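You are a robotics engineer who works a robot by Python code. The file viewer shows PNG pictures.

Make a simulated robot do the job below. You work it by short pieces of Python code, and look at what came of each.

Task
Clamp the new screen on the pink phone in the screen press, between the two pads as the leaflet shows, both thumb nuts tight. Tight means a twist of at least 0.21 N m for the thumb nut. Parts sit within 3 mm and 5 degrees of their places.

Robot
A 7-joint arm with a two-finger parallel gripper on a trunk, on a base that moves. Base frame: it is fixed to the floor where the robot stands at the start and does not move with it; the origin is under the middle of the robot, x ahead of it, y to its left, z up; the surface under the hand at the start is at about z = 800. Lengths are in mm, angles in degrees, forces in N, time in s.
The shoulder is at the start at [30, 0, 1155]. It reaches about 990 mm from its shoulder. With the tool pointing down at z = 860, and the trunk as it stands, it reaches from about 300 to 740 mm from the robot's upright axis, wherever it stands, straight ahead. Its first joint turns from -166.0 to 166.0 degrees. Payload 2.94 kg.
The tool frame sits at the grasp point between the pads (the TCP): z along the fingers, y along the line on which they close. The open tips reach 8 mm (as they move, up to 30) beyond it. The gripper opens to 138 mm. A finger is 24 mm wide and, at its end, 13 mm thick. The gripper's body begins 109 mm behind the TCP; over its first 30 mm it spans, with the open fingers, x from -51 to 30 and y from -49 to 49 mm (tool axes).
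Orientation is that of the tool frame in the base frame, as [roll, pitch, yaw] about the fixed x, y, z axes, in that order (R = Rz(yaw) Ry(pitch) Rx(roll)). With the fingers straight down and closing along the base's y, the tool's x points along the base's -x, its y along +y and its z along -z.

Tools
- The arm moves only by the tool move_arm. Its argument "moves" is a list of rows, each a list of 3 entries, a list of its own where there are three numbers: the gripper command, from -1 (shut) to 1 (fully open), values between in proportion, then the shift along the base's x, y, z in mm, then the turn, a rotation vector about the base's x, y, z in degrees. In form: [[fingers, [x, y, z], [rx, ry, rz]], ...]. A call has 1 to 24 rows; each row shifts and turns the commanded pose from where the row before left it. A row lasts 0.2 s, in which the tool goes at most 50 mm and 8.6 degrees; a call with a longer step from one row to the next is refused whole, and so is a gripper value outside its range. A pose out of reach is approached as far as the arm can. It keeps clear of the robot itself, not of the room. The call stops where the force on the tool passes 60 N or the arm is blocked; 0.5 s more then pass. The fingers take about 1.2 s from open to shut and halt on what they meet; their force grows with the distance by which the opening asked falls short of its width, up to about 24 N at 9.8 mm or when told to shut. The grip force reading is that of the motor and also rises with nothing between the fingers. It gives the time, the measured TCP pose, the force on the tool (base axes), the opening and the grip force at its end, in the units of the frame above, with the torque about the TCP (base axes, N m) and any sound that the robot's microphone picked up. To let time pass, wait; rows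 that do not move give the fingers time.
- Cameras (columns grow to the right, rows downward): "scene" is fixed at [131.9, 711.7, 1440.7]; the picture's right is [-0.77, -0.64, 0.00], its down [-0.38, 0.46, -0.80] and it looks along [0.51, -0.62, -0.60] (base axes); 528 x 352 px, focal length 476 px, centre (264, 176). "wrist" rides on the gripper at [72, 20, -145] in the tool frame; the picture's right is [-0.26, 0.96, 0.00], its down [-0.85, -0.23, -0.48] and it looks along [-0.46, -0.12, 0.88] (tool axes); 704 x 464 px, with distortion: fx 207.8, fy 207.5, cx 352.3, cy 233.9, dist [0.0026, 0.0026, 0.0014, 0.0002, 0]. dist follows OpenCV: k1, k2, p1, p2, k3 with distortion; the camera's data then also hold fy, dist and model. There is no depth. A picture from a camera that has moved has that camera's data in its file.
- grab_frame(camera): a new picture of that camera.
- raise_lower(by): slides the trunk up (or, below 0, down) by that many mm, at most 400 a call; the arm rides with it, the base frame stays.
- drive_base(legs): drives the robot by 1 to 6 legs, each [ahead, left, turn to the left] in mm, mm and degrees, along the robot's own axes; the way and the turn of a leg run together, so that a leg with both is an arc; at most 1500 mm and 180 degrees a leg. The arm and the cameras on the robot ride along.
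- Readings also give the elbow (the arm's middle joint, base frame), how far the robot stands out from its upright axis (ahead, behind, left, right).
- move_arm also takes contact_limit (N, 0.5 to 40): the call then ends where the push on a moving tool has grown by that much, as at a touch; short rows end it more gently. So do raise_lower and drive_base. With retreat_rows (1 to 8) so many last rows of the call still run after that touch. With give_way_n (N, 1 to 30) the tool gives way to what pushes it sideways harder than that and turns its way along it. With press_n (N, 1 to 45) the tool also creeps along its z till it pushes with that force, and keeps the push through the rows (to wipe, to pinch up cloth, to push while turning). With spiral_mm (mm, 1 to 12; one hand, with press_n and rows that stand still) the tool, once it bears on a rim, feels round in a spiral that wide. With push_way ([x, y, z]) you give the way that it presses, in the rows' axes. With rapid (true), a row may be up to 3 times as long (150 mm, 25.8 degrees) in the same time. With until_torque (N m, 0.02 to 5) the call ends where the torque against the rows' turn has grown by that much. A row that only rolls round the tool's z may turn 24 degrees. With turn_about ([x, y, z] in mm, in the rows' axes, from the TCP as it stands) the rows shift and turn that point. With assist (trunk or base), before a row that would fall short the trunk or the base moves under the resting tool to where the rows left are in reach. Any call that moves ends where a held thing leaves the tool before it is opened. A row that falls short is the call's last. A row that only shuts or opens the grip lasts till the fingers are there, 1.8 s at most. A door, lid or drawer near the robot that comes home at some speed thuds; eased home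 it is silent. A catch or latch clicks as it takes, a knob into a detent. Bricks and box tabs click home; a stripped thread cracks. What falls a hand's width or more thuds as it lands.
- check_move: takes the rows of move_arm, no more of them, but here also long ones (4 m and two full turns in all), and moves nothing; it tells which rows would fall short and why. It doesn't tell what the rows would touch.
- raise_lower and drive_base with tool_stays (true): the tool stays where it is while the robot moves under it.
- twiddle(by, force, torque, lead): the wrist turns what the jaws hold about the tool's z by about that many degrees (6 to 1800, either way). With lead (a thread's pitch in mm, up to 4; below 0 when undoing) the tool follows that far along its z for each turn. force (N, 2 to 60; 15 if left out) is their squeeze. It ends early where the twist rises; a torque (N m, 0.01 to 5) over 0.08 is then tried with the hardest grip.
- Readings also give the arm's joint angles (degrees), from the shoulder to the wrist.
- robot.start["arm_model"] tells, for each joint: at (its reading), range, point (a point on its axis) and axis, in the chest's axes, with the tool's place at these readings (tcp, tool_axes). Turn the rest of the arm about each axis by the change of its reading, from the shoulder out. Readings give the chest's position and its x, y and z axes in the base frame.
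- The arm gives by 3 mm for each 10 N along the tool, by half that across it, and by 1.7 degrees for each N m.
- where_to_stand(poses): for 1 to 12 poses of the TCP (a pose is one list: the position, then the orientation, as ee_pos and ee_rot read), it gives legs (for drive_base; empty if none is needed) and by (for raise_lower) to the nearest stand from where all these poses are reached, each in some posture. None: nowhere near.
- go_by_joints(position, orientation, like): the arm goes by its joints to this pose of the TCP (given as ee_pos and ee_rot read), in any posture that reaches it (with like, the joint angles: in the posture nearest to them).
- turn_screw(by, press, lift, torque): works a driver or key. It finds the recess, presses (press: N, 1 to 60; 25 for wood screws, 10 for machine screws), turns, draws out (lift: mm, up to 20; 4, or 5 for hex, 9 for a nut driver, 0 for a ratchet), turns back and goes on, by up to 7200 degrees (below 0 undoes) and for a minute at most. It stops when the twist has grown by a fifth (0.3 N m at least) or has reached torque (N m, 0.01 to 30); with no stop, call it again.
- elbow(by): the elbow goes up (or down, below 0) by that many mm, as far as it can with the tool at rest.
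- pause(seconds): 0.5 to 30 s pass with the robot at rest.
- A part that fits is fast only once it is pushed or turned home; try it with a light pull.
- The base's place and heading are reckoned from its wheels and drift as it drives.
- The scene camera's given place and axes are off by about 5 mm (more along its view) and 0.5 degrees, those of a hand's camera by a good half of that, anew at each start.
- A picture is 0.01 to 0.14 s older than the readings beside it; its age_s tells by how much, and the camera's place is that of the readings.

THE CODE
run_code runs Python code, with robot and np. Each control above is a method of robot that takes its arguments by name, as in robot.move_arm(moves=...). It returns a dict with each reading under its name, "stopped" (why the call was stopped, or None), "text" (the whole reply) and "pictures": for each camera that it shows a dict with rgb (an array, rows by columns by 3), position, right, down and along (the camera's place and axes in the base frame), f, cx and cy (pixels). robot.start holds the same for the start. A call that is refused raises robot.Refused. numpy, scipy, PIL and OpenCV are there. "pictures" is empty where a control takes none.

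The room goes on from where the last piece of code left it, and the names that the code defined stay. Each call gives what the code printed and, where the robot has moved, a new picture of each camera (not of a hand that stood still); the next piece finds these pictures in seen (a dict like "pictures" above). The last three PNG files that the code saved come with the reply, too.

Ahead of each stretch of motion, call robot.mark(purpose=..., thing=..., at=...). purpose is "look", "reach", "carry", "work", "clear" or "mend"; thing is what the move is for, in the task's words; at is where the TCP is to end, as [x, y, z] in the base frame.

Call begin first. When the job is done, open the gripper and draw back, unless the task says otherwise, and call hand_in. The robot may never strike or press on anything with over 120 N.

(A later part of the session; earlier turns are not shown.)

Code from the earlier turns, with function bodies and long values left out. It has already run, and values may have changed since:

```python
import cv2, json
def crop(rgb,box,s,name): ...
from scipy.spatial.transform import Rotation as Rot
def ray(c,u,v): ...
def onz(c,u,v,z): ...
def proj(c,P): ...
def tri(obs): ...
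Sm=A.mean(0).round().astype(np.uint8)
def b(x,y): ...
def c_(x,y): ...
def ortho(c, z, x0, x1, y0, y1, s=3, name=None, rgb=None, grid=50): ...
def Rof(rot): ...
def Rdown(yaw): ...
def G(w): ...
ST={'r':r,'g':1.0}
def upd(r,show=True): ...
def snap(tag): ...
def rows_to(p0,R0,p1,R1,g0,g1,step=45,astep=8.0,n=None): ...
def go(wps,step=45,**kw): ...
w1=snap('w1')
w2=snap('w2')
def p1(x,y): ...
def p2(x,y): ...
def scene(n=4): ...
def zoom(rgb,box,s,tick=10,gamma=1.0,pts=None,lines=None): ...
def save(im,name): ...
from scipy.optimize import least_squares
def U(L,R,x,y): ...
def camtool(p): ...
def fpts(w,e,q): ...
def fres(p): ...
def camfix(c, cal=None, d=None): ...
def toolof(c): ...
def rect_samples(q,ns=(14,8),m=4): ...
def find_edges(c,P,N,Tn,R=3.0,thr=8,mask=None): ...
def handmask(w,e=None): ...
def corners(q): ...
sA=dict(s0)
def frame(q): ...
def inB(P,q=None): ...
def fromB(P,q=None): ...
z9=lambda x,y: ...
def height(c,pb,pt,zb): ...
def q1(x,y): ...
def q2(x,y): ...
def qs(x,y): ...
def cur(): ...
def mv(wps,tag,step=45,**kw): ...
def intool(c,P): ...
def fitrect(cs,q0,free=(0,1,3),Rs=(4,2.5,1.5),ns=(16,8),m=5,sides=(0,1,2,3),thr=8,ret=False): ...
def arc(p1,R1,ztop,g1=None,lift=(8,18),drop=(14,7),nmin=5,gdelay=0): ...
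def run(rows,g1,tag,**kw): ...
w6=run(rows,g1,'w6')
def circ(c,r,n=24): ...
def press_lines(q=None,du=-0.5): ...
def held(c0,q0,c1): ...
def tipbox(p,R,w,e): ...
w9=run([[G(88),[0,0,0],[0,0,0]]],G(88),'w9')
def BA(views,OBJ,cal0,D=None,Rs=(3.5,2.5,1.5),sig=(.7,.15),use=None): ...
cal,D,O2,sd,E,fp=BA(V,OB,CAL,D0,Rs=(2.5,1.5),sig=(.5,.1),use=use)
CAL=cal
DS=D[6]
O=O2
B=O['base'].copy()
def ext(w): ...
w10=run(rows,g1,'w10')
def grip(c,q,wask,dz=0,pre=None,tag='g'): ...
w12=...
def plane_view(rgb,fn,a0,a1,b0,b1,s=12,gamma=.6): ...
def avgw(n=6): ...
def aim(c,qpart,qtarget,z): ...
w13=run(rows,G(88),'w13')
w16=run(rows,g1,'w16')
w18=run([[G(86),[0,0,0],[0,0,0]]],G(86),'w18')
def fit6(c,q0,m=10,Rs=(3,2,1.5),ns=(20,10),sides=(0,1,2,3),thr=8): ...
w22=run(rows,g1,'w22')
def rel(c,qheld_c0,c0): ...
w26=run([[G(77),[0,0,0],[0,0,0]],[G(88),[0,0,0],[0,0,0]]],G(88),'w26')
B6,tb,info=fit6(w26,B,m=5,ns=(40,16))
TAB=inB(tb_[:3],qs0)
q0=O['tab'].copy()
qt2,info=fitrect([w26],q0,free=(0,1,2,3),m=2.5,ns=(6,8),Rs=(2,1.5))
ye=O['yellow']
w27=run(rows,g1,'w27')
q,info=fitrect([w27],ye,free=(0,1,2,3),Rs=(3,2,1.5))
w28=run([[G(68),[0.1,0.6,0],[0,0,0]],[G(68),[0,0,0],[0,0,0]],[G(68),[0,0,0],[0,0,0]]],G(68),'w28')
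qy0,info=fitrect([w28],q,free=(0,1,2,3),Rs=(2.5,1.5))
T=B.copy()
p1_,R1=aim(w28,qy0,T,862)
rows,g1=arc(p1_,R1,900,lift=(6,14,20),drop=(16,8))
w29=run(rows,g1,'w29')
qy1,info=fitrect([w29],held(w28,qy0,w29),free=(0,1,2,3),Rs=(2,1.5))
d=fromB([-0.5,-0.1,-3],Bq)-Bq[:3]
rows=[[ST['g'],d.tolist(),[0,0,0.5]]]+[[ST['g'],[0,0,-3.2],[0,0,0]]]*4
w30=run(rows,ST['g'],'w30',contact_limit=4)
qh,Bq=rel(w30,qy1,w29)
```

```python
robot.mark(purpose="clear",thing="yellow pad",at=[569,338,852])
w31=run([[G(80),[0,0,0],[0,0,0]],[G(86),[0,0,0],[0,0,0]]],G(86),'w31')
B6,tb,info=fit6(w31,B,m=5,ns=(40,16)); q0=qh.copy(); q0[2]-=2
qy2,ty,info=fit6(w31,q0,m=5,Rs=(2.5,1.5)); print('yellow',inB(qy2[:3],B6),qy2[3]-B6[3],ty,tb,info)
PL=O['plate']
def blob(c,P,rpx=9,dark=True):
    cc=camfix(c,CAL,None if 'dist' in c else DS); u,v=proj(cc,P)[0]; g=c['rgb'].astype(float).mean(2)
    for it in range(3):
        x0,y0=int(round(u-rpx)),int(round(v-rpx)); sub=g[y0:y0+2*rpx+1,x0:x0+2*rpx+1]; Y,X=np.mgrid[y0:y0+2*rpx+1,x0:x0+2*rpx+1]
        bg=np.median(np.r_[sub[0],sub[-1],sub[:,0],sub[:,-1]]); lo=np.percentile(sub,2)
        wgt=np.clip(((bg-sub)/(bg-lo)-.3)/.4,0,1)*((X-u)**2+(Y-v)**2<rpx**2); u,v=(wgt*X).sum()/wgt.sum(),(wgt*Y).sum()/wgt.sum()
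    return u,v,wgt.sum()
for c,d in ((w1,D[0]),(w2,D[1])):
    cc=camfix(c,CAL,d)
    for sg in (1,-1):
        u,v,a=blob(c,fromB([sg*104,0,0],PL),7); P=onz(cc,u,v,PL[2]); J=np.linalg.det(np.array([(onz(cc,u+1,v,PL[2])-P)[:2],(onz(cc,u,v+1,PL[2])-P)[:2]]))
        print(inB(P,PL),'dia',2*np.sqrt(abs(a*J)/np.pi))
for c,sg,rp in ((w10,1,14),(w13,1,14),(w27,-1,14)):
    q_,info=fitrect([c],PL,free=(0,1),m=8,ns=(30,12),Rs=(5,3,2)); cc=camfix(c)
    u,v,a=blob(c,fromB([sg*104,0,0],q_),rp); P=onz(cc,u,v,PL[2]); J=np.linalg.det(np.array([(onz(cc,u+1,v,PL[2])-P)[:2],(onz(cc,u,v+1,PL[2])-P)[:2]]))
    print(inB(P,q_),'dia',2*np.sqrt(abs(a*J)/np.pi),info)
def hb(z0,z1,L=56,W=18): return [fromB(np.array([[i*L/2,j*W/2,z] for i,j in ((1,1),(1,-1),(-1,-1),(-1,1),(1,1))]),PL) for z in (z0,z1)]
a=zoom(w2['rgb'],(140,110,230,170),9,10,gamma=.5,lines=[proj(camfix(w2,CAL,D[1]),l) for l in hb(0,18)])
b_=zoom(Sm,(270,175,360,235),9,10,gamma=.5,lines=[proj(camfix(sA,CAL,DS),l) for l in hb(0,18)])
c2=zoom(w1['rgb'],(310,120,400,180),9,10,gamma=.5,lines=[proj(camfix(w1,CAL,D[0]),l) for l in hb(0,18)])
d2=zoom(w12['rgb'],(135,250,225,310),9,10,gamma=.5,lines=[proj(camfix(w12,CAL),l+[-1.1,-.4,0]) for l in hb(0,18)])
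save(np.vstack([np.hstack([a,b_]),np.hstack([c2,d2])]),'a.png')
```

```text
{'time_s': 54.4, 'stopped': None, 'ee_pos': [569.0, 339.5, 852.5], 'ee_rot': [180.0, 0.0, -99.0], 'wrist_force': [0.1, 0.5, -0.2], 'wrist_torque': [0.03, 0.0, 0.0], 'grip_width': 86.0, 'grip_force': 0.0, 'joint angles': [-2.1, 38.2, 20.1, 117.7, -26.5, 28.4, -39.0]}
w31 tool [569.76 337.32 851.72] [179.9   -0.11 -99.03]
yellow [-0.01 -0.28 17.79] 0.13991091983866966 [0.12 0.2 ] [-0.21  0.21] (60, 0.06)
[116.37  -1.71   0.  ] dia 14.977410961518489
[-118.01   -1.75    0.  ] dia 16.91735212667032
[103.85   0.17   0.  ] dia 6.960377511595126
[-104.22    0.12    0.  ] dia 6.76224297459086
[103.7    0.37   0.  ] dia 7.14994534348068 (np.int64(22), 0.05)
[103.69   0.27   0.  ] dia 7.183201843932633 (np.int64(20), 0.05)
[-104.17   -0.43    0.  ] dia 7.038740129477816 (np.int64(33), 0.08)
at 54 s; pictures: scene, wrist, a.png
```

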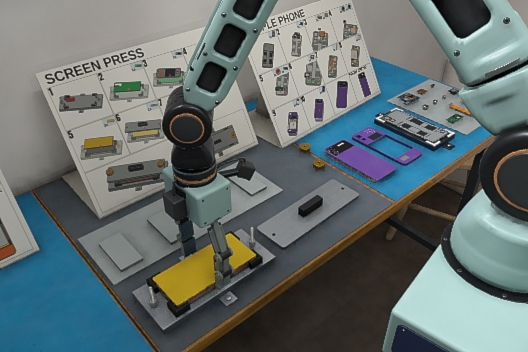

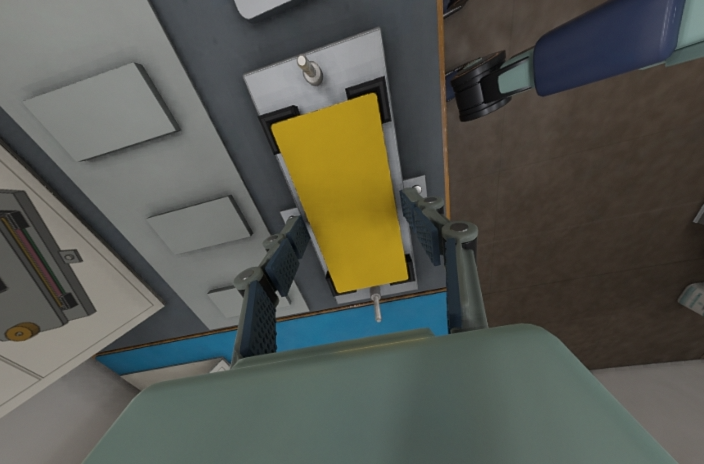

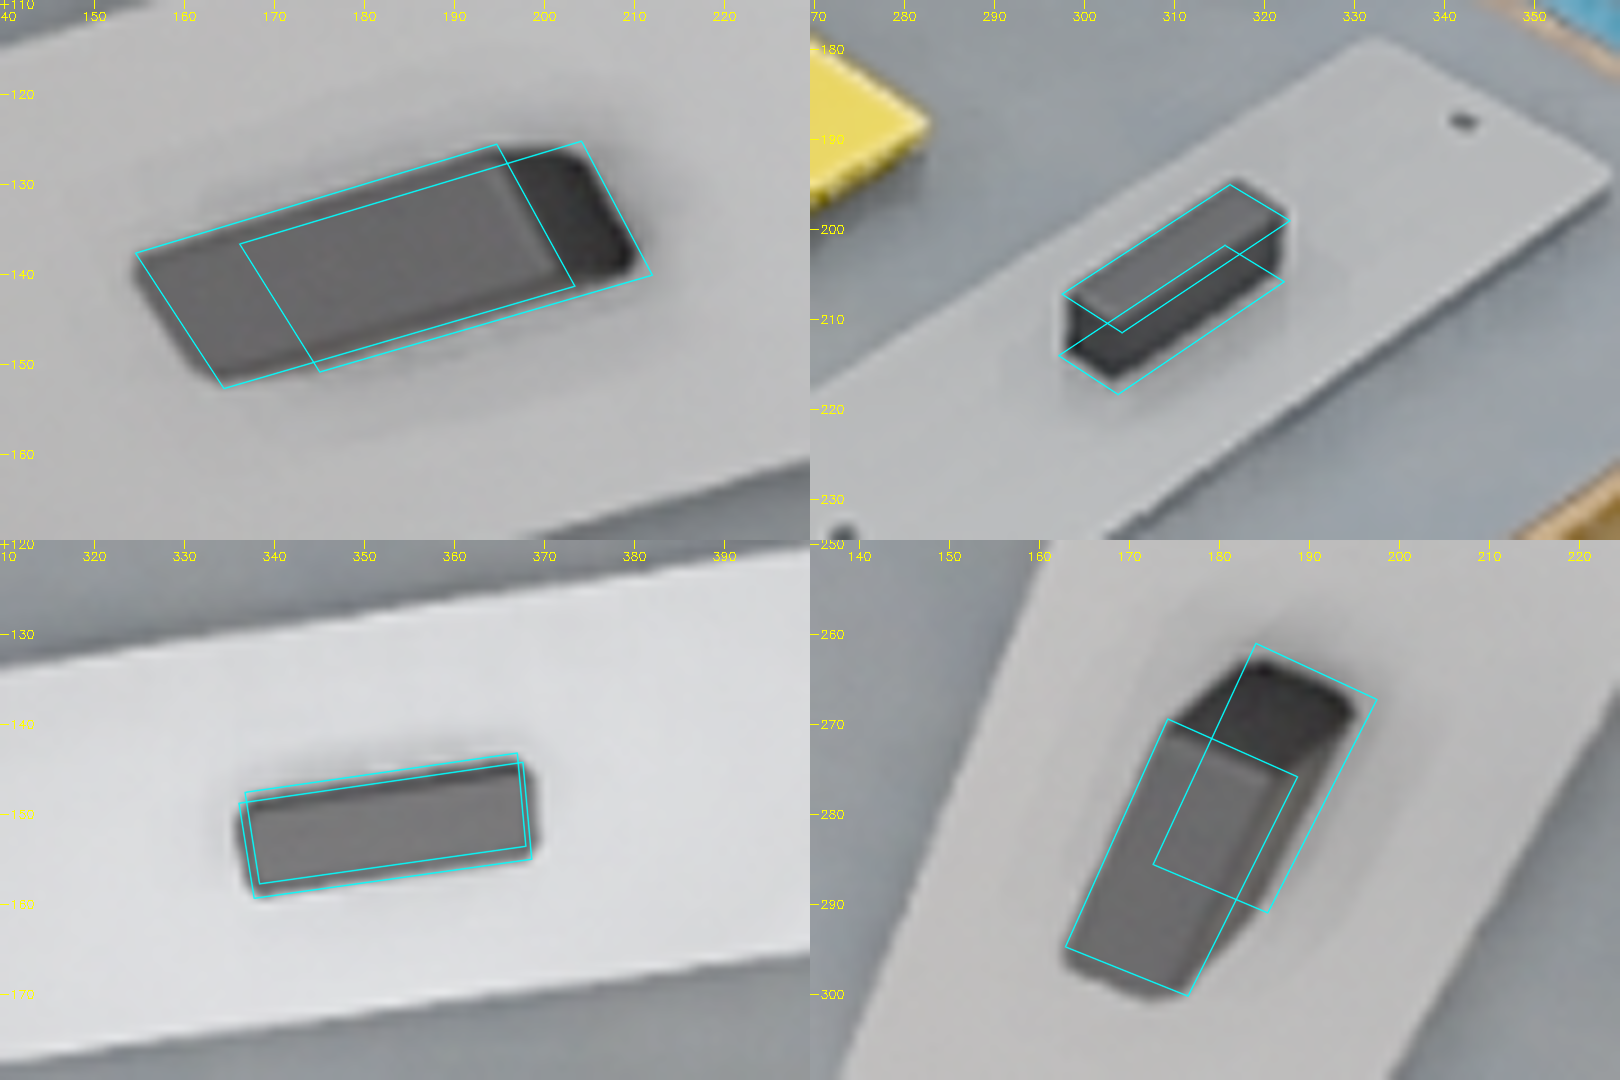

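```python
robot.mark(purpose="reach",thing="top plate of the screen press",at=[530,80,840])
rows,g1=arc([PL[0],PL[1],840],PL[3]-180,900,g1=G(36),lift=(10,20),drop=(20,13,6))
w32=run(rows,g1,'w32')
q,info=fitrect([w32],PL,free=(0,1,2,3),m=8,ns=(30,12),Rs=(4,2,1.5)); print(q,info,intool(w32,q[:3]))
cc=camfix(w32)
save(zoom(w32['rgb'],(220,20,460,330),5,20,gamma=.7,lines=[proj(cc,corners(q))]),'a.png')
w=ST['r']['grip_width']
save(np.hstack([plane_view(w32['rgb'],lambda a,b:np.c_[12+0*a,w/2+a,b],-7,28,-25,40),plane_view(w32['rgb'],lambda a,b:np.c_[a,-w/2+0*a,b],-17,18,-25,40)]),'b.png')
```

```text
{'time_s': 57.6, 'stopped': None, 'ee_pos': [530.6, 81.5, 839.0], 'ee_rot': [179.7, 0.0, -97.1], 'wrist_force': [0.4, -1.1, 0.4], 'wrist_torque': [0.0, 0.0, 0.02], 'grip_width': 36.0, 'grip_force': 0.1, 'joint angles': [33.8, 36.3, 17.8, 125.7, -28.5, 22.1, -75.2]}
w32 tool [530.03  82.79 839.81] [179.68   0.1  -97.16]
[529.82  81.56 806.21  82.84 231.91  75.91] (np.int64(57), 0.05) [ 1.31 -0.14 33.6 ]
at 58 s; pictures: scene, wrist, a.png, b.png
```

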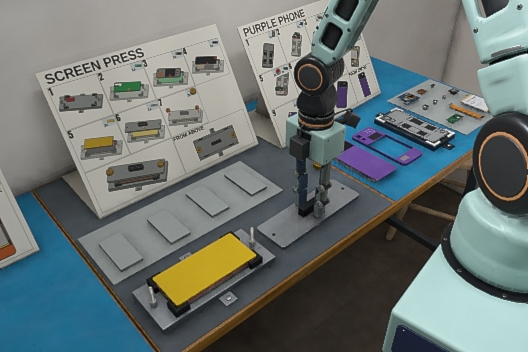

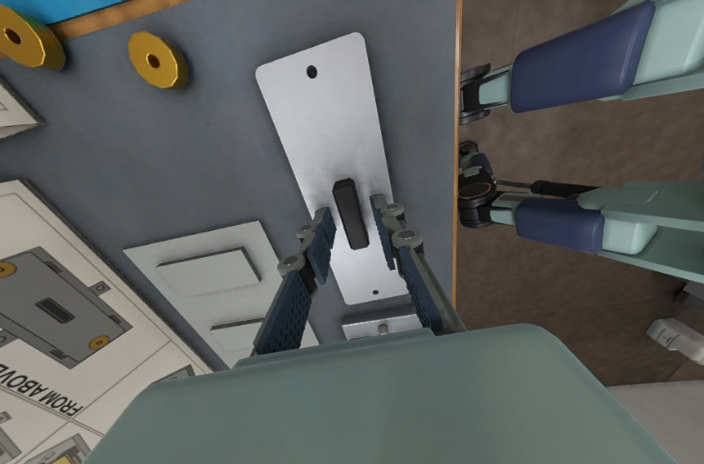

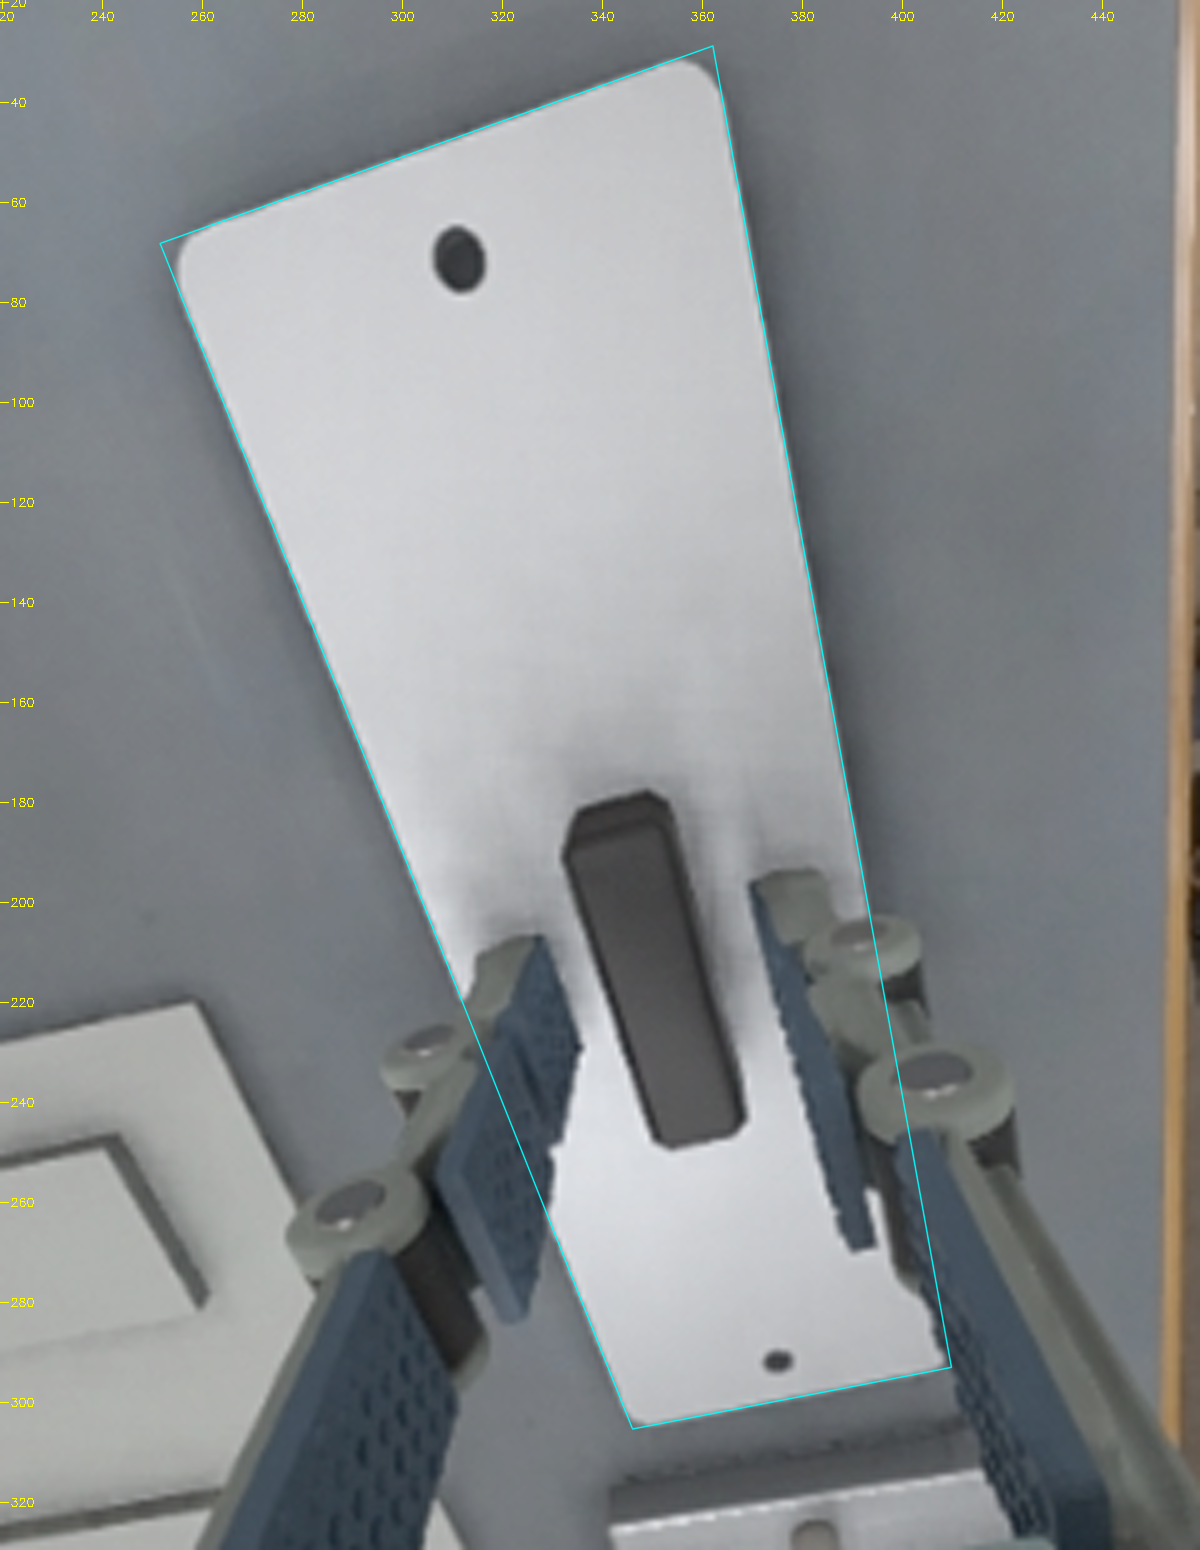

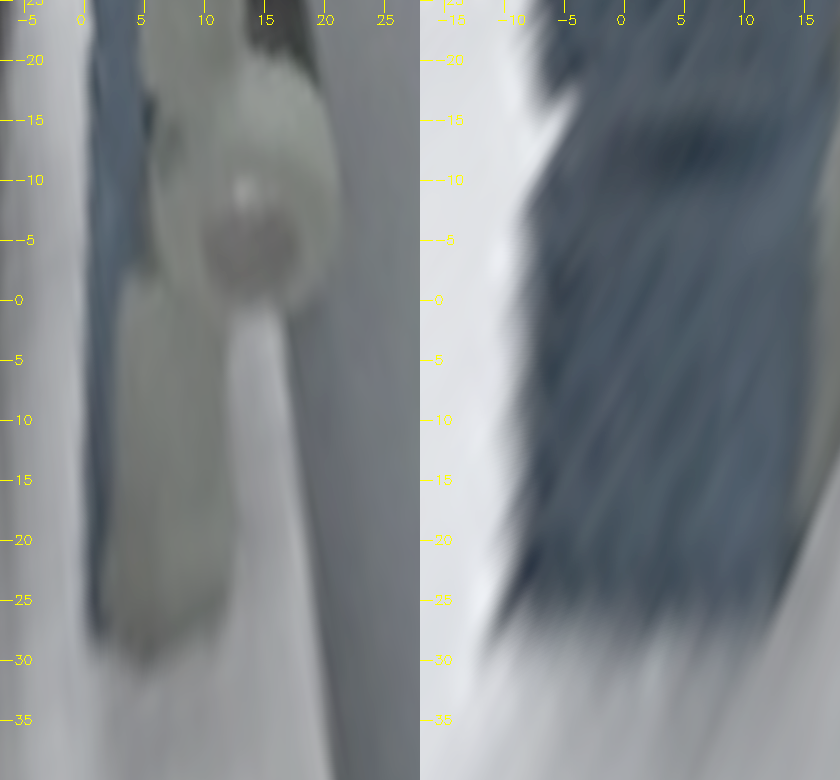

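```python
w33=run([[G(4),[0,0,0],[0,0,0]],[G(4),[0,0,0],[0,0,0]]],G(4),'w33')
qa,ta,info=fit6(w33,q,m=8,ns=(30,12),Rs=(2.5,1.5)); print(qa,ta,info,intool(w33,qa[:3]))
robot.mark(purpose="carry",thing="top plate of the screen press",at=[569,338,870])
w34=run([[ST['g'],[0,0,4],[0,0,0]],[ST['g'],[0,0,8],[0,0,0]]],ST['g'],'w34')
qb,tb,info=fit6(w34,held(w33,qa,w34),m=8,ns=(30,12),Rs=(3,2,1.5)); print(qb,tb,info,intool(w34,qb[:3]))
w=ST['r']['grip_width']
save(np.hstack([plane_view(w34['rgb'],lambda a,b:np.c_[12+0*a,w/2+a,b],-7,28,-25,40),plane_view(w34['rgb'],lambda a,b:np.c_[12+0*a,-w/2-a,b],-7,28,-25,40)]),'b.png')
```

```text
{'time_s': 58.6, 'stopped': None, 'ee_pos': [530.5, 81.5, 838.7], 'ee_rot': [179.7, 0.0, -97.1], 'wrist_force': [-0.2, -0.6, 0.0], 'wrist_torque': [0.01, -0.02, 0.04], 'grip_width': 18.1, 'grip_force': 24.2, 'joint angles': [33.8, 36.3, 17.7, 125.8, -28.5, 22.0, -75.2]}
w33 tool [529.92  82.79 839.61] [179.68   0.09 -97.15]
[529.83  81.59 806.34  82.82 231.91  75.91] [-0.09  0.02] (49, 0.04) [ 1.26 -0.25 33.27]
{'time_s': 59.5, 'stopped': None, 'ee_pos': [530.5, 82.6, 851.7], 'ee_rot': [179.7, 0.0, -97.1], 'wrist_force': [0.7, -0.2, -3.8], 'wrist_torque': [-0.05, 0.01, 0.0], 'grip_width': 18.1, 'grip_force': 23.8, 'joint angles': [35.1, 34.5, 19.2, 126.1, -27.5, 23.7, -76.2]}
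w34 tool [531.19  81.71 852.98] [179.59   0.1  -96.97]
[531.03  80.52 819.76  83.   231.91  75.91] [-0.07  0.04] (49, 0.03) [ 1.25 -0.23 33.22]
at 59 s; pictures: scene, wrist, b.png
```

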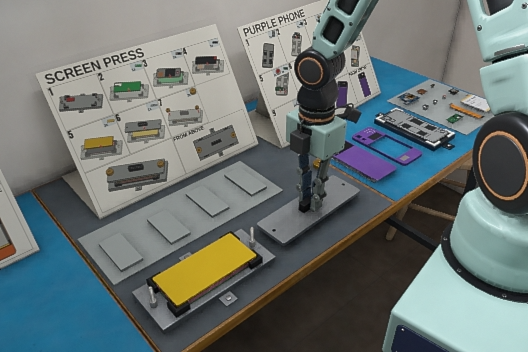

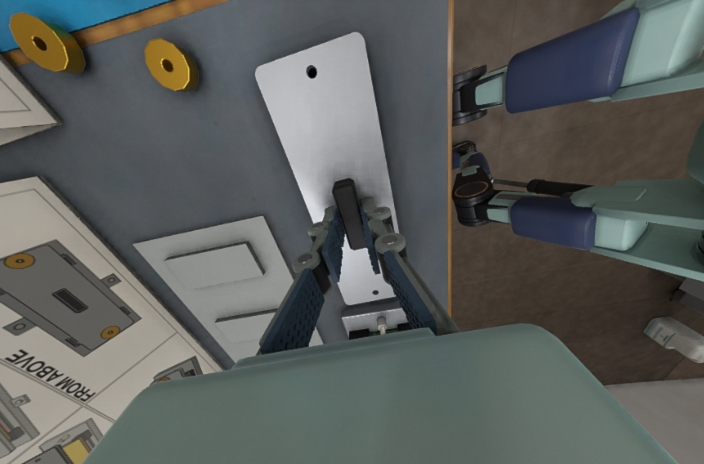

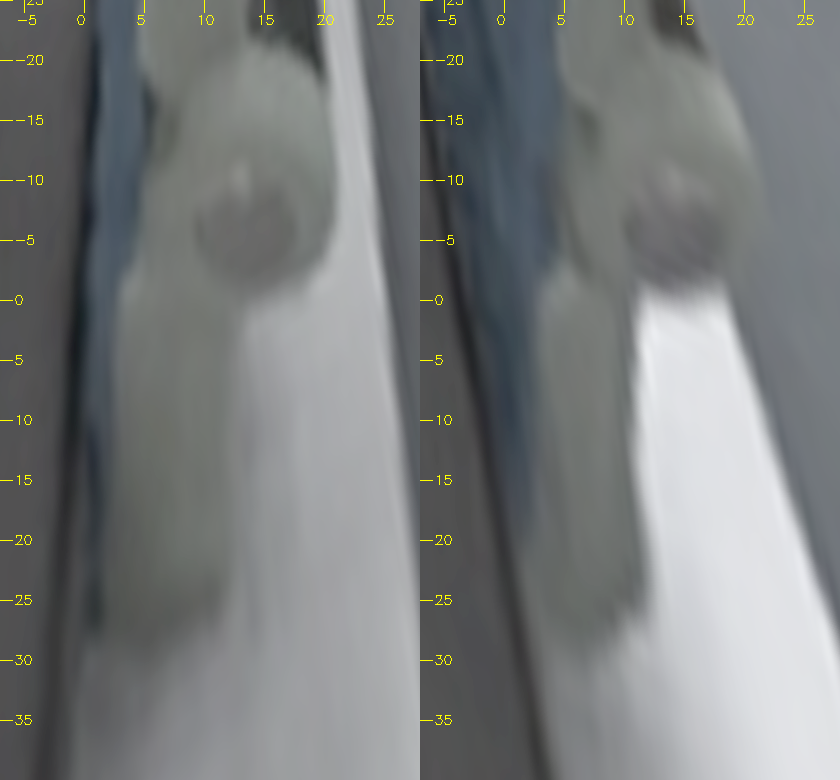

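```python
pg,Rg=toolof(w33); tP=Rg.inv().apply(qa[:3]-pg)
R1=Rot.from_euler('z',B[3]-qa[3],degrees=True)*Rg
p1_=np.array([B[0],B[1],B[2]+44.5+4.5+6.2])-R1.apply(tP); print(p1_)
rows,g1=arc(p1_,R1,918,lift=(18,26,14),drop=(7,4))
print(len(rows))
w35=run(rows,g1,'w35'); w35['rgb']=avgw()
save(zoom(w35['rgb'],(220,20,460,330),5,20,gamma=.7),'a.png')
save(zoom(w35['rgb'],(290,50,335,95),20,5,gamma=.7),'b.png')
s35=scene(); save(zoom(s35['rgb'],(125,200,285,335),9,10,gamma=.7),'c.png')
```

```text
[569.67 338.76 900.89]
14
{'time_s': 62.7, 'stopped': None, 'ee_pos': [569.7, 338.8, 900.6], 'ee_rot': [179.8, 0.4, -99.3], 'wrist_force': [0.4, -0.8, -3.9], 'wrist_torque': [0.01, -0.04, -0.01], 'grip_width': 18.1, 'grip_force': 23.7, 'joint angles': [2.5, 32.2, 25.3, 118.0, -23.0, 34.4, -42.0]}
w35 tool [569.88 338.23 900.08] [179.86   0.42 -99.29]
at 63 s; pictures: scene, wrist, a.png, b.png, c.png
```

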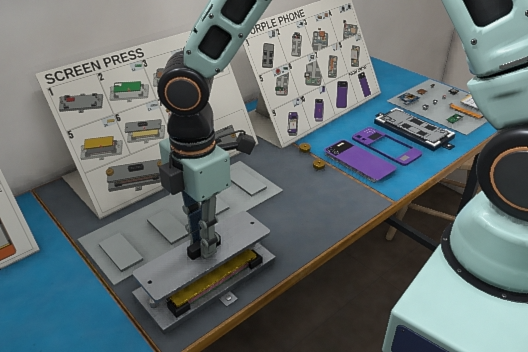

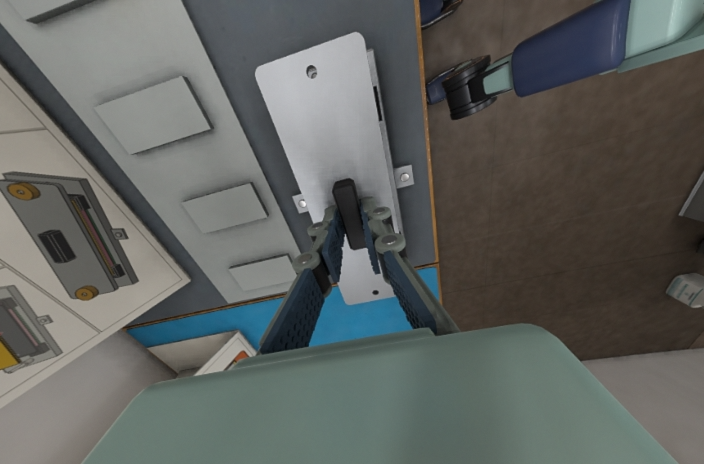

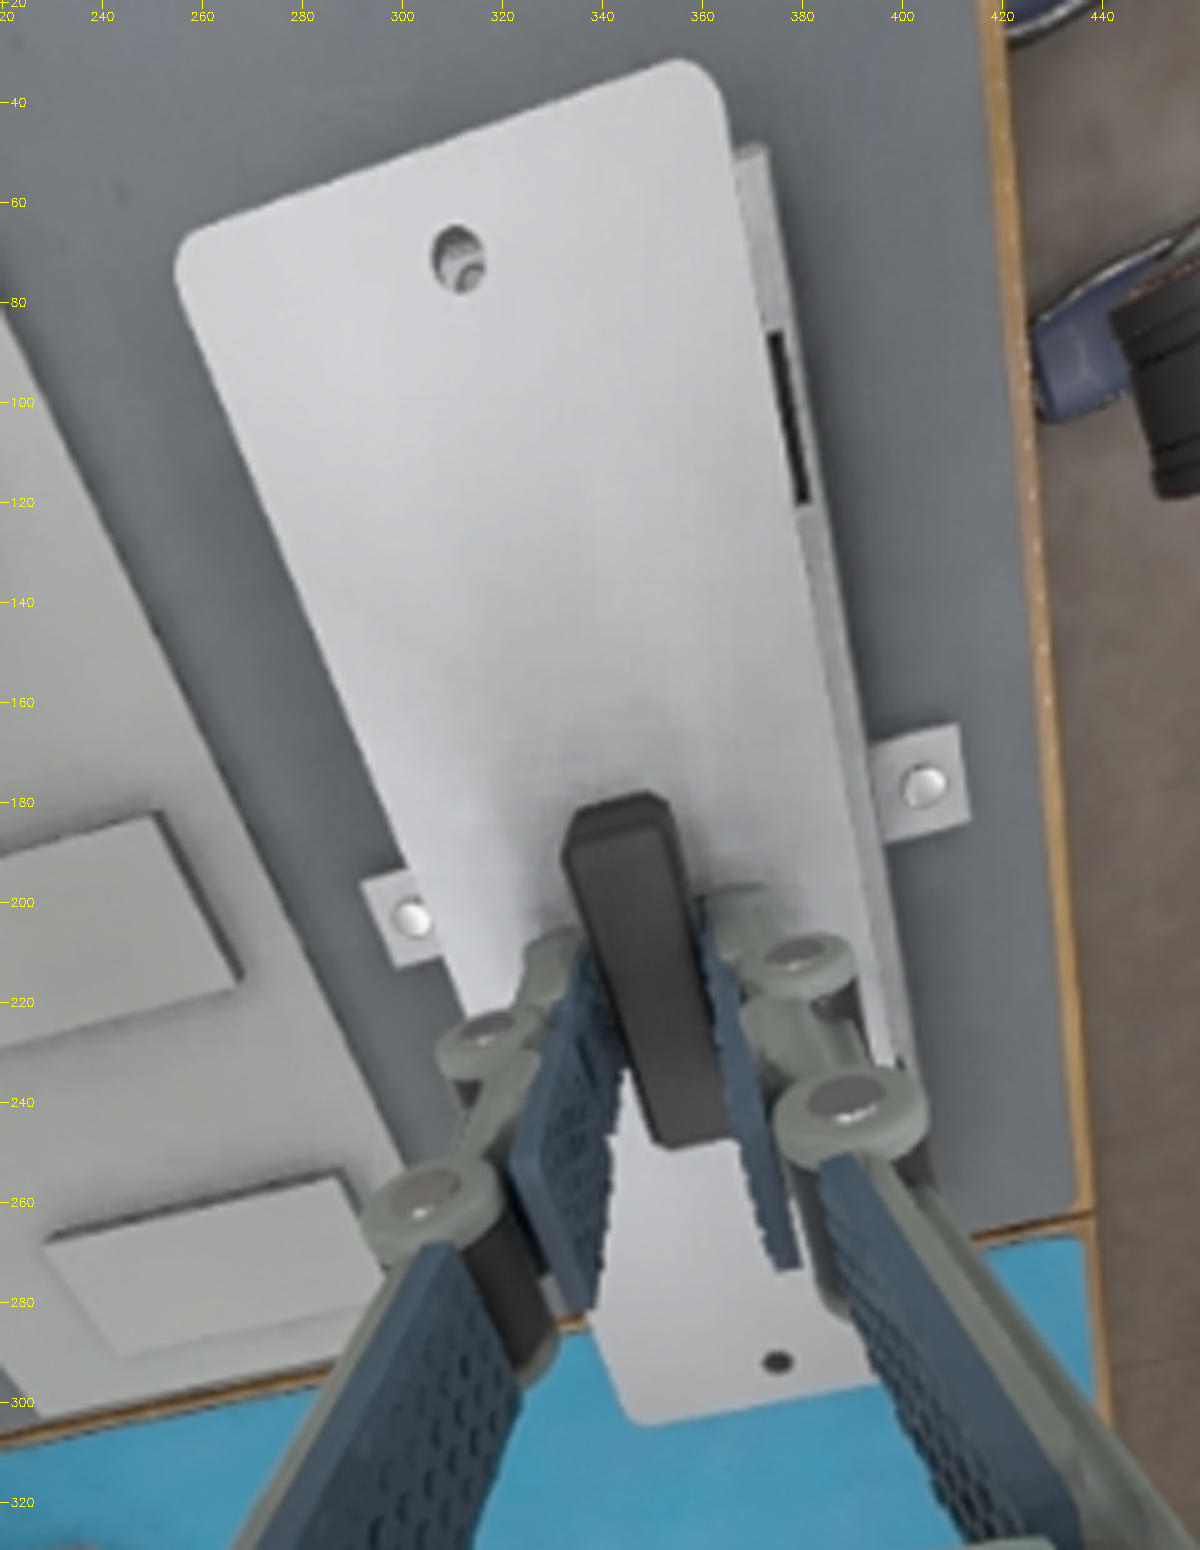

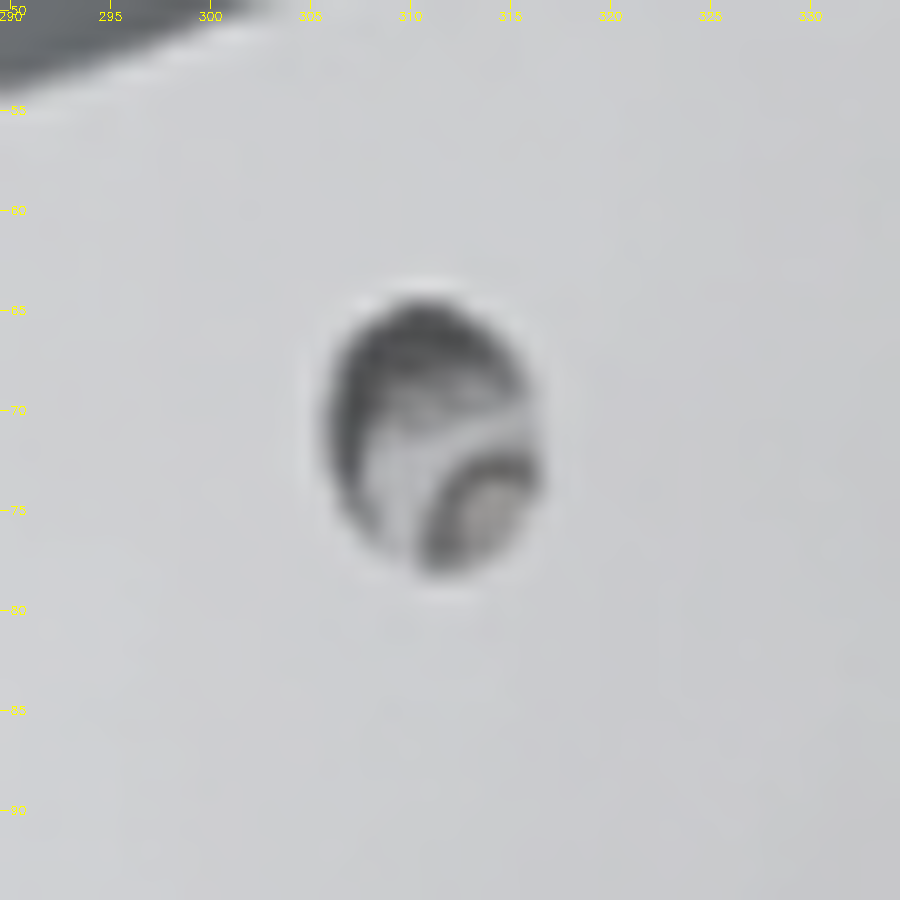

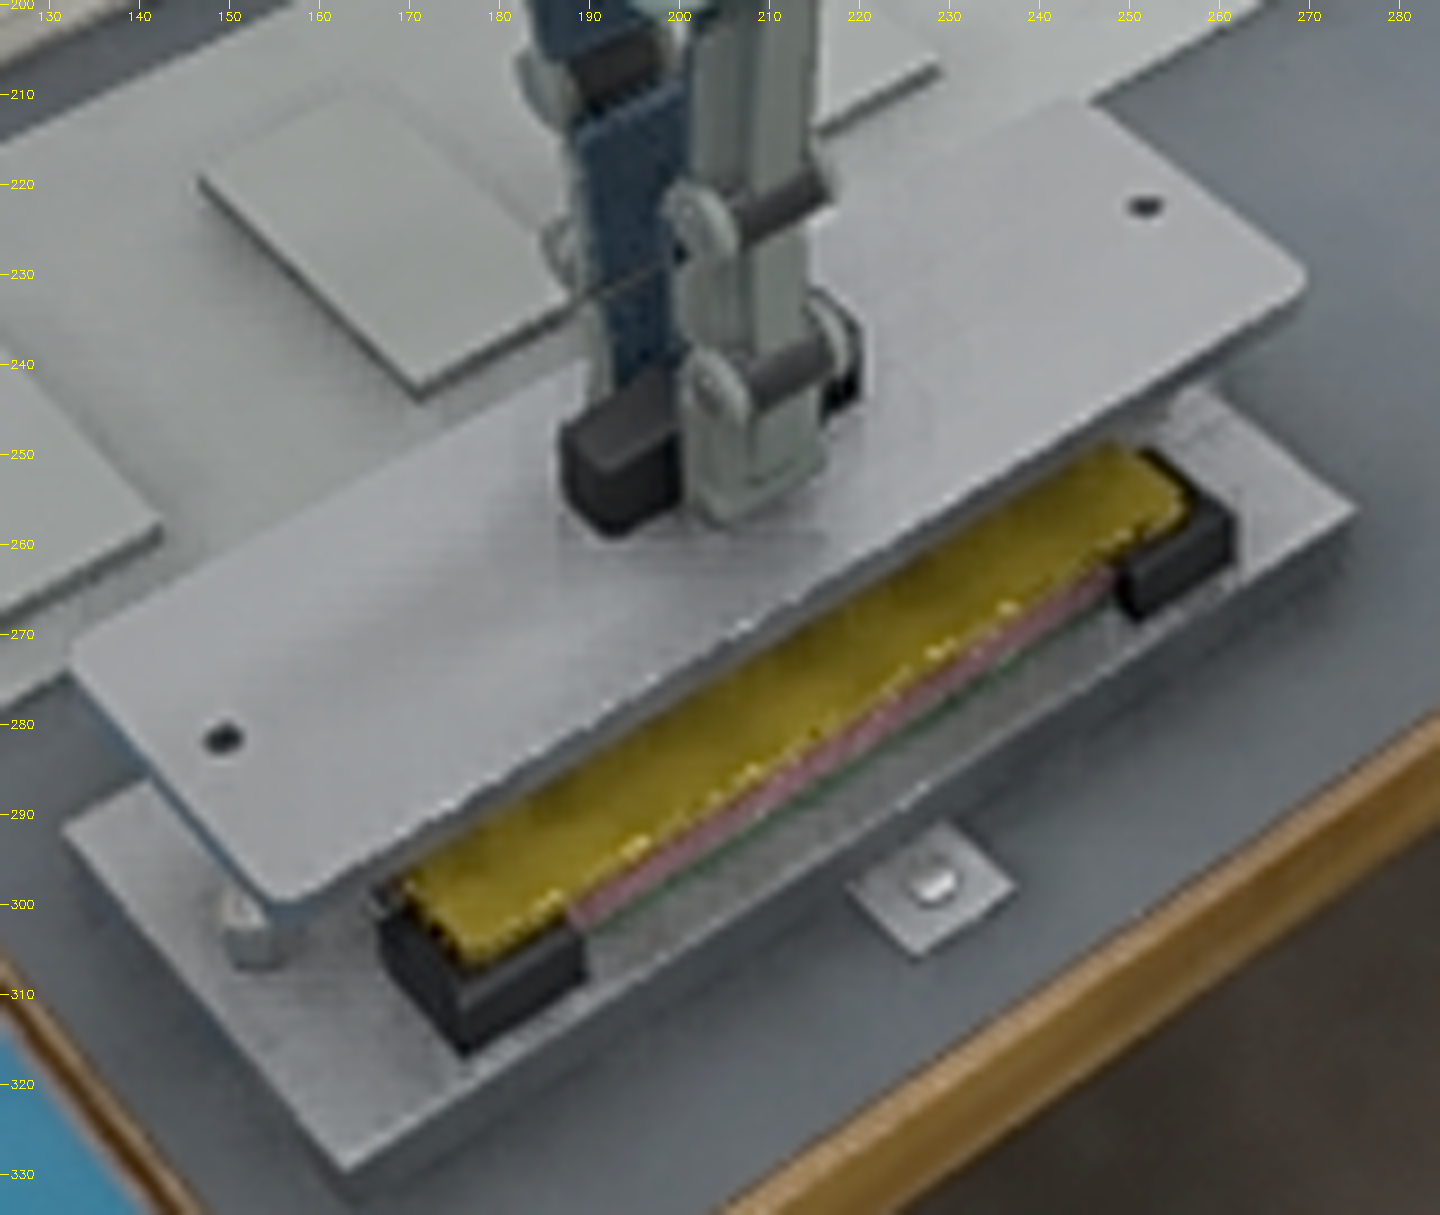

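```python
# reference model in the nominal frame, learned from earlier views at the press
def regcam(c,edges,Rs=(3,2,1.5),extra=None,d0=None,sig=(1.5,.25)):
    mk=handmask(c['w'])
    if extra is not None: mk=mk|extra
    d=np.zeros(6) if d0 is None else d0.copy(); P,N,Tn=edges
    for R in Rs:
        e,n,ok=find_edges(camfix(c,CAL,d),P,N,Tn,R,8,mk)
        s=least_squares(lambda x:np.r_[((proj(camfix(c,CAL,x),P)-e)*n).sum(1)[ok]/.25,x[:3]/sig[0],x[3:]/sig[1]],d,loss='cauchy',f_scale=1.5); d=s.x
    return d,(int(ok.sum()),round(float(np.median(abs(s.fun))*.25),2)),e[ok]
def redges(q,ns,m,sides=(0,1,2,3)):
    P,N,Tn,sid=rect_samples(q,ns,m); k=np.isin(sid,sides); return P[k],N[k],Tn[k]
def cat(L): return tuple(np.vstack([l[i] for l in L]) for i in range(3))
baseE=redges(B,(40,16),5)
REF=[w6,w9,w16,w18,w22,w26,w29,w31,w12]
RD=[regcam(c,baseE) for c in REF]
for c,(d,i,e) in zip(REF,RD): print(c['tag'],d,i)
RC=[camfix(c,CAL,d[0]) for c,d in zip(REF,RD)]
def bright(cc,P,rpx):
    u,v=proj(cc,P)[0]; g=cc['rgb'].astype(float).mean(2)
    for it in range(4):
        x0,y0=int(round(u-rpx)),int(round(v-rpx)); sub=g[y0:y0+2*rpx+1,x0:x0+2*rpx+1]; Y,X=np.mgrid[y0:y0+2*rpx+1,x0:x0+2*rpx+1]
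        hi=np.percentile(sub,95); wgt=np.clip((sub-(hi-22))/12,0,1)*((X-u)**2+(Y-v)**2<rpx**2); u,v=(wgt*X).sum()/wgt.sum(),(wgt*Y).sum()/wgt.sum()
    return u,v
obs=[(cc,*bright(cc,fromB([-104,0,44.5]),7)) for cc in RC[:8]]
for o in obs: print(inB(onz(*o,B[2]+44.5)))
save(ortho(RC[7],803.5,470,800,170,460,4,grid=20),'a.png')
```

```text
w6 [-0.44 -0.78 -0.66  0.17 -0.12 -0.05] (86, 0.14)
w9 [-0.08  0.56 -0.41  0.03 -0.17 -0.03] (85, 0.07)
w16 [-0.09 -1.02 -0.18  0.06 -0.1  -0.1 ] (83, 0.11)
w18 [-0.05 -1.22  0.    0.13 -0.16 -0.03] (82, 0.09)
w22 [-0.92 -0.47  0.36 -0.   -0.11  0.01] (82, 0.12)
w26 [ 0.71 -1.16 -0.87  0.08 -0.1  -0.03] (88, 0.11)
w29 [-0.22 -0.95  1.3   0.04 -0.09  0.1 ] (83, 0.13)
w31 [-0.72  0.12  0.93  0.15 -0.16 -0.08] (83, 0.13)
w12 [ 0.7   0.37  0.24  0.03 -0.09  0.1 ] (87, 0.09)
[-103.69    0.28   44.5 ]
[-103.66    0.28   44.5 ]
[-103.52    0.14   44.5 ]
[-103.71    0.29   44.5 ]
[-103.57    0.19   44.5 ]
[-103.6     0.21   44.5 ]
[-103.67    0.1    44.5 ]
[-103.6     0.19   44.5 ]
at 63 s; pictures: a.png
```

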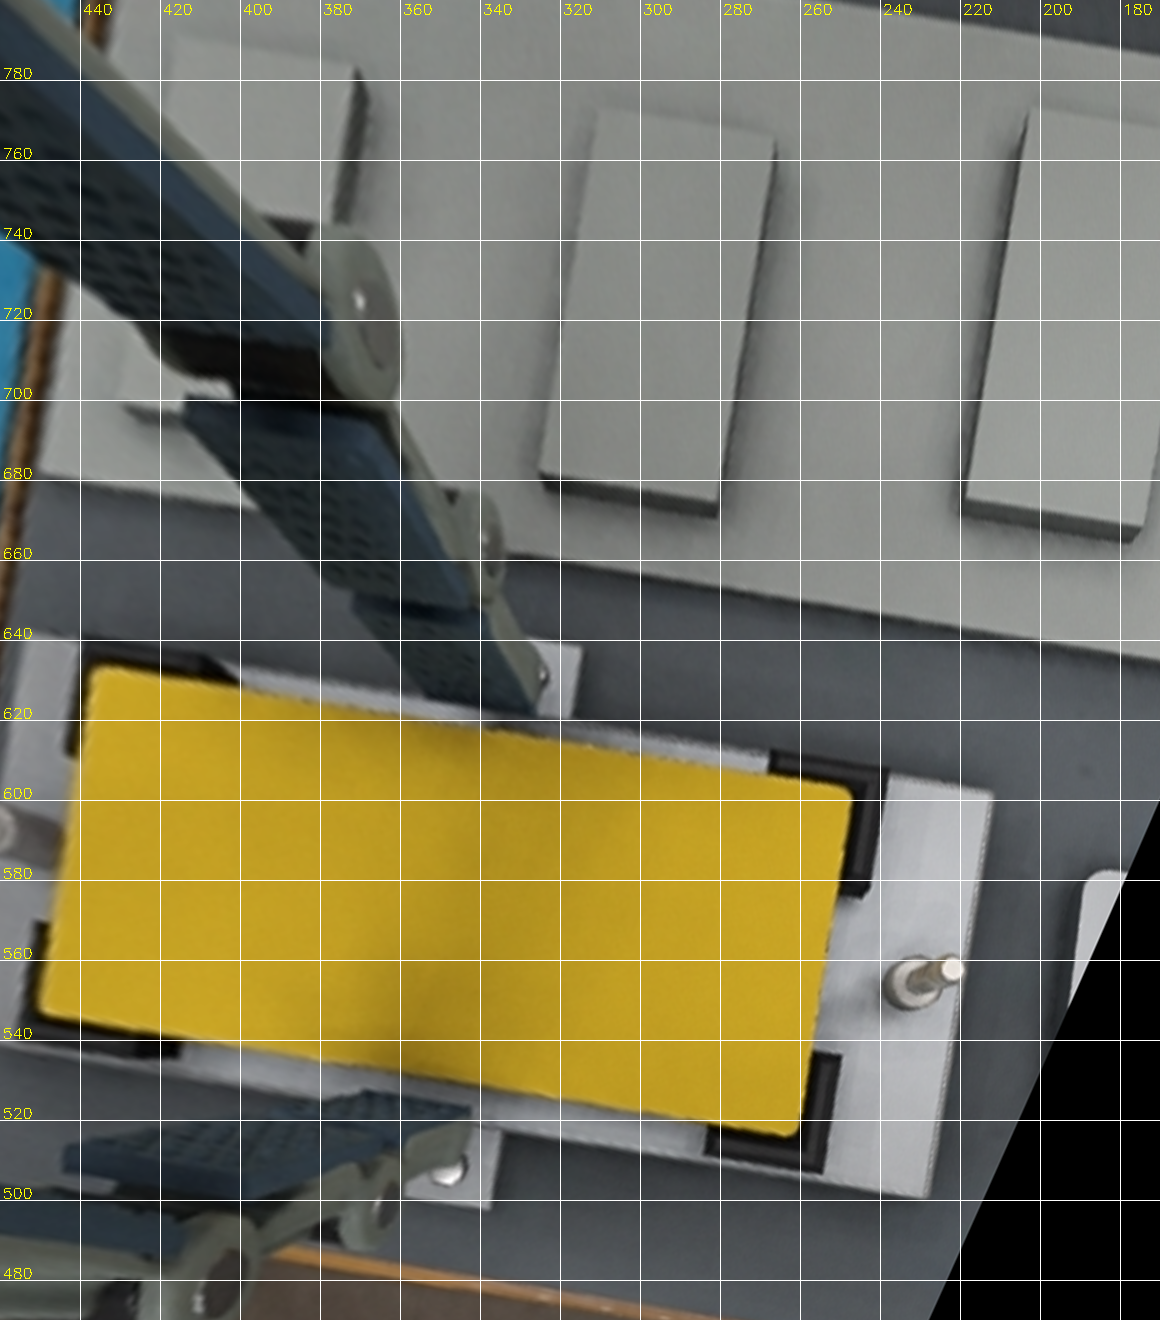

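```python
RC2=RC+[camfix(w2,CAL,D[1]),camfix(w1,CAL,D[0])]
def seg(a,b,n,nrm):
    a=np.array(a,float);b=np.array(b,float);t=np.linspace(0,1,n)[:,None];P=fromB(a+(b-a)*t);T=P[-1]-P[0];T/=np.linalg.norm(T)
    N=fromB(nrm)-B[:3]; return P,np.tile(N,(n,1)),np.tile(T,(n,1))
def tabsE(x):
    u0,u1,v0,v1,z=x
    return cat([seg([u0,54,z],[u0,v1-2,z],6,[-1,0,0]),seg([u1,54,z],[u1,v1-2,z],6,[1,0,0]),seg([u0+2,v1,z],[u1-2,v1,z],8,[0,1,0]),
                seg([u0,-58,z],[u0,v0+2,z],6,[-1,0,0]),seg([u1,-58,z],[u1,v0+2,z],6,[1,0,0]),seg([u0+2,v0,z],[u1-2,v0,z],8,[0,-1,0])])
def sheetE(x):
    va,vb,z=x; return seg([-200,va,z],[110,vb,z],40,[0,1,0])
def learn(fn,x,cams,Rs=(4,2.5,1.5)):
    x=np.array(x,float); x00=x.copy(); ms=[handmask(c['w']) for c in cams]
    for R in Rs:
        E=[find_edges(c,*fn(x),R,8,m) for c,m in zip(cams,ms)]
        s=least_squares(lambda y:np.concatenate([((proj(c,fn(y)[0])-e)*n).sum(1)[ok] for c,(e,n,ok) in zip(cams,E)]+[(y-x00)*.02]),x,loss='cauchy',f_scale=.3); x=s.x
    print(x,len(s.fun),np.median(abs(s.fun))); return x
xt=learn(tabsE,[-11,11,-71,71,-9.5],RC2)
xs=learn(sheetE,[-91,-91,-11],RC2)
def platemask(c,q,grow=3):
    m=np.zeros((464,704),np.uint8); q2=q.copy(); q2[4:]+=grow
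    pts=np.vstack([proj(camfix(c),corners(q2)),proj(camfix(c),corners(q2-[0,0,6,0,0,0]))])
    cv2.fillConvexPoly(m,cv2.convexHull(pts.round().astype(np.int32)),1); return m>0
REFE=cat([redges(B,(40,60),2),tabsE(xt),sheetE(xs),seg([-89,45,13],[-66,45,13],5,[0,1,0])])
# the plate's holes in the tool frame (raw camera -> tool)
def plate_in_tool(c,q0):
    q,t,info=fit6(c,q0,m=8,ns=(30,12),Rs=(2,1.5)); p,R=toolof(c)
    def up(L): 
        P=fromB(L,q); P[2]+=L[0]*np.radians(t[0])+L[1]*np.radians(t[1]); return P
    out=[]
    cc=camfix(c)
    for sg,rp in ((-1,9),(1,5)):
        P=up([sg*104,0,0]); u,v,a=blob(c,P,rp); Q=onz(cc,u,v,P[2]); out.append(R.inv().apply(Q-p))
    nrm=R.inv().apply(np.cross(up([1,0,0])-up([0,0,0]),up([0,1,0])-up([0,0,0])))
    return np.array(out),nrm,R.inv().apply(np.array([up([sg*104,0,0]) for sg in(-1,1)])-p)
HT,NT,HT2=plate_in_tool(w33,qa); print(HT,NT,HT2)
def plate_state(c,name=None):
    q=held(w33,qa,c); d,info,e=regcam(c,REFE,extra=platemask(c,q),d0=np.array([0,0,0,.08,-.12,0]))
    cc=camfix(c,CAL,d); p,R=toolof(c); dR=Rot.from_rotvec(d[3:],degrees=True)
    cp=camfix(c)['position']; H=(HT+HT2)/2
    Ht=np.array([dR.apply(p+R.apply(h)-cp)+cp+d[:3] for h in H]); nb=dR.apply(R.apply(NT))
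    Hb=inB(Ht-6.2*nb); print('reg',d,info,'\nhole bottoms in press frame\n',Hb,'normal',np.degrees(inB(nb+B[:3])[:2]))
    if name: save(zoom(c['rgb'],(200,20,460,330),4,20,gamma=.7,pts=e,lines=[proj(cc,circ(fromB([-103.6,.2,44.5]),r)) for r in (2,3)]),name)
    return Hb,cc
Hb,cc=plate_state(w35,'a.png')
save(zoom(w35['rgb'],(290,50,335,95),20,5,gamma=.7,lines=[proj(cc,circ(fromB([-103.6,.2,z]),r)) for r,z in ((2,44.5),(3,43.5))]+[proj(cc,circ(fromB(Hb[0]+[0,0,6.2]),3.55))]),'b.png')
```

```text
[-11.64  11.52 -71.49  71.21  -9.14] 291 0.07409120291359428
[-91.3  -91.91  -8.37] 243 0.124312800994847
[[ 105.42   -0.16   32.94]
 [-102.65   -0.26   33.6 ]] [-0.    0.01 -1.  ] [[ 105.26   -0.19   32.94]
 [-102.74   -0.3    33.6 ]]
reg [ 0.13 -1.34  0.34  0.17  0.11  0.01] (97, 0.05) 
hole bottoms in press frame
 [[-105.19   -0.37   47.97]
 [ 102.84   -0.22   49.36]] normal [-0.39  0.02]
at 63 s; pictures: a.png, b.png
```

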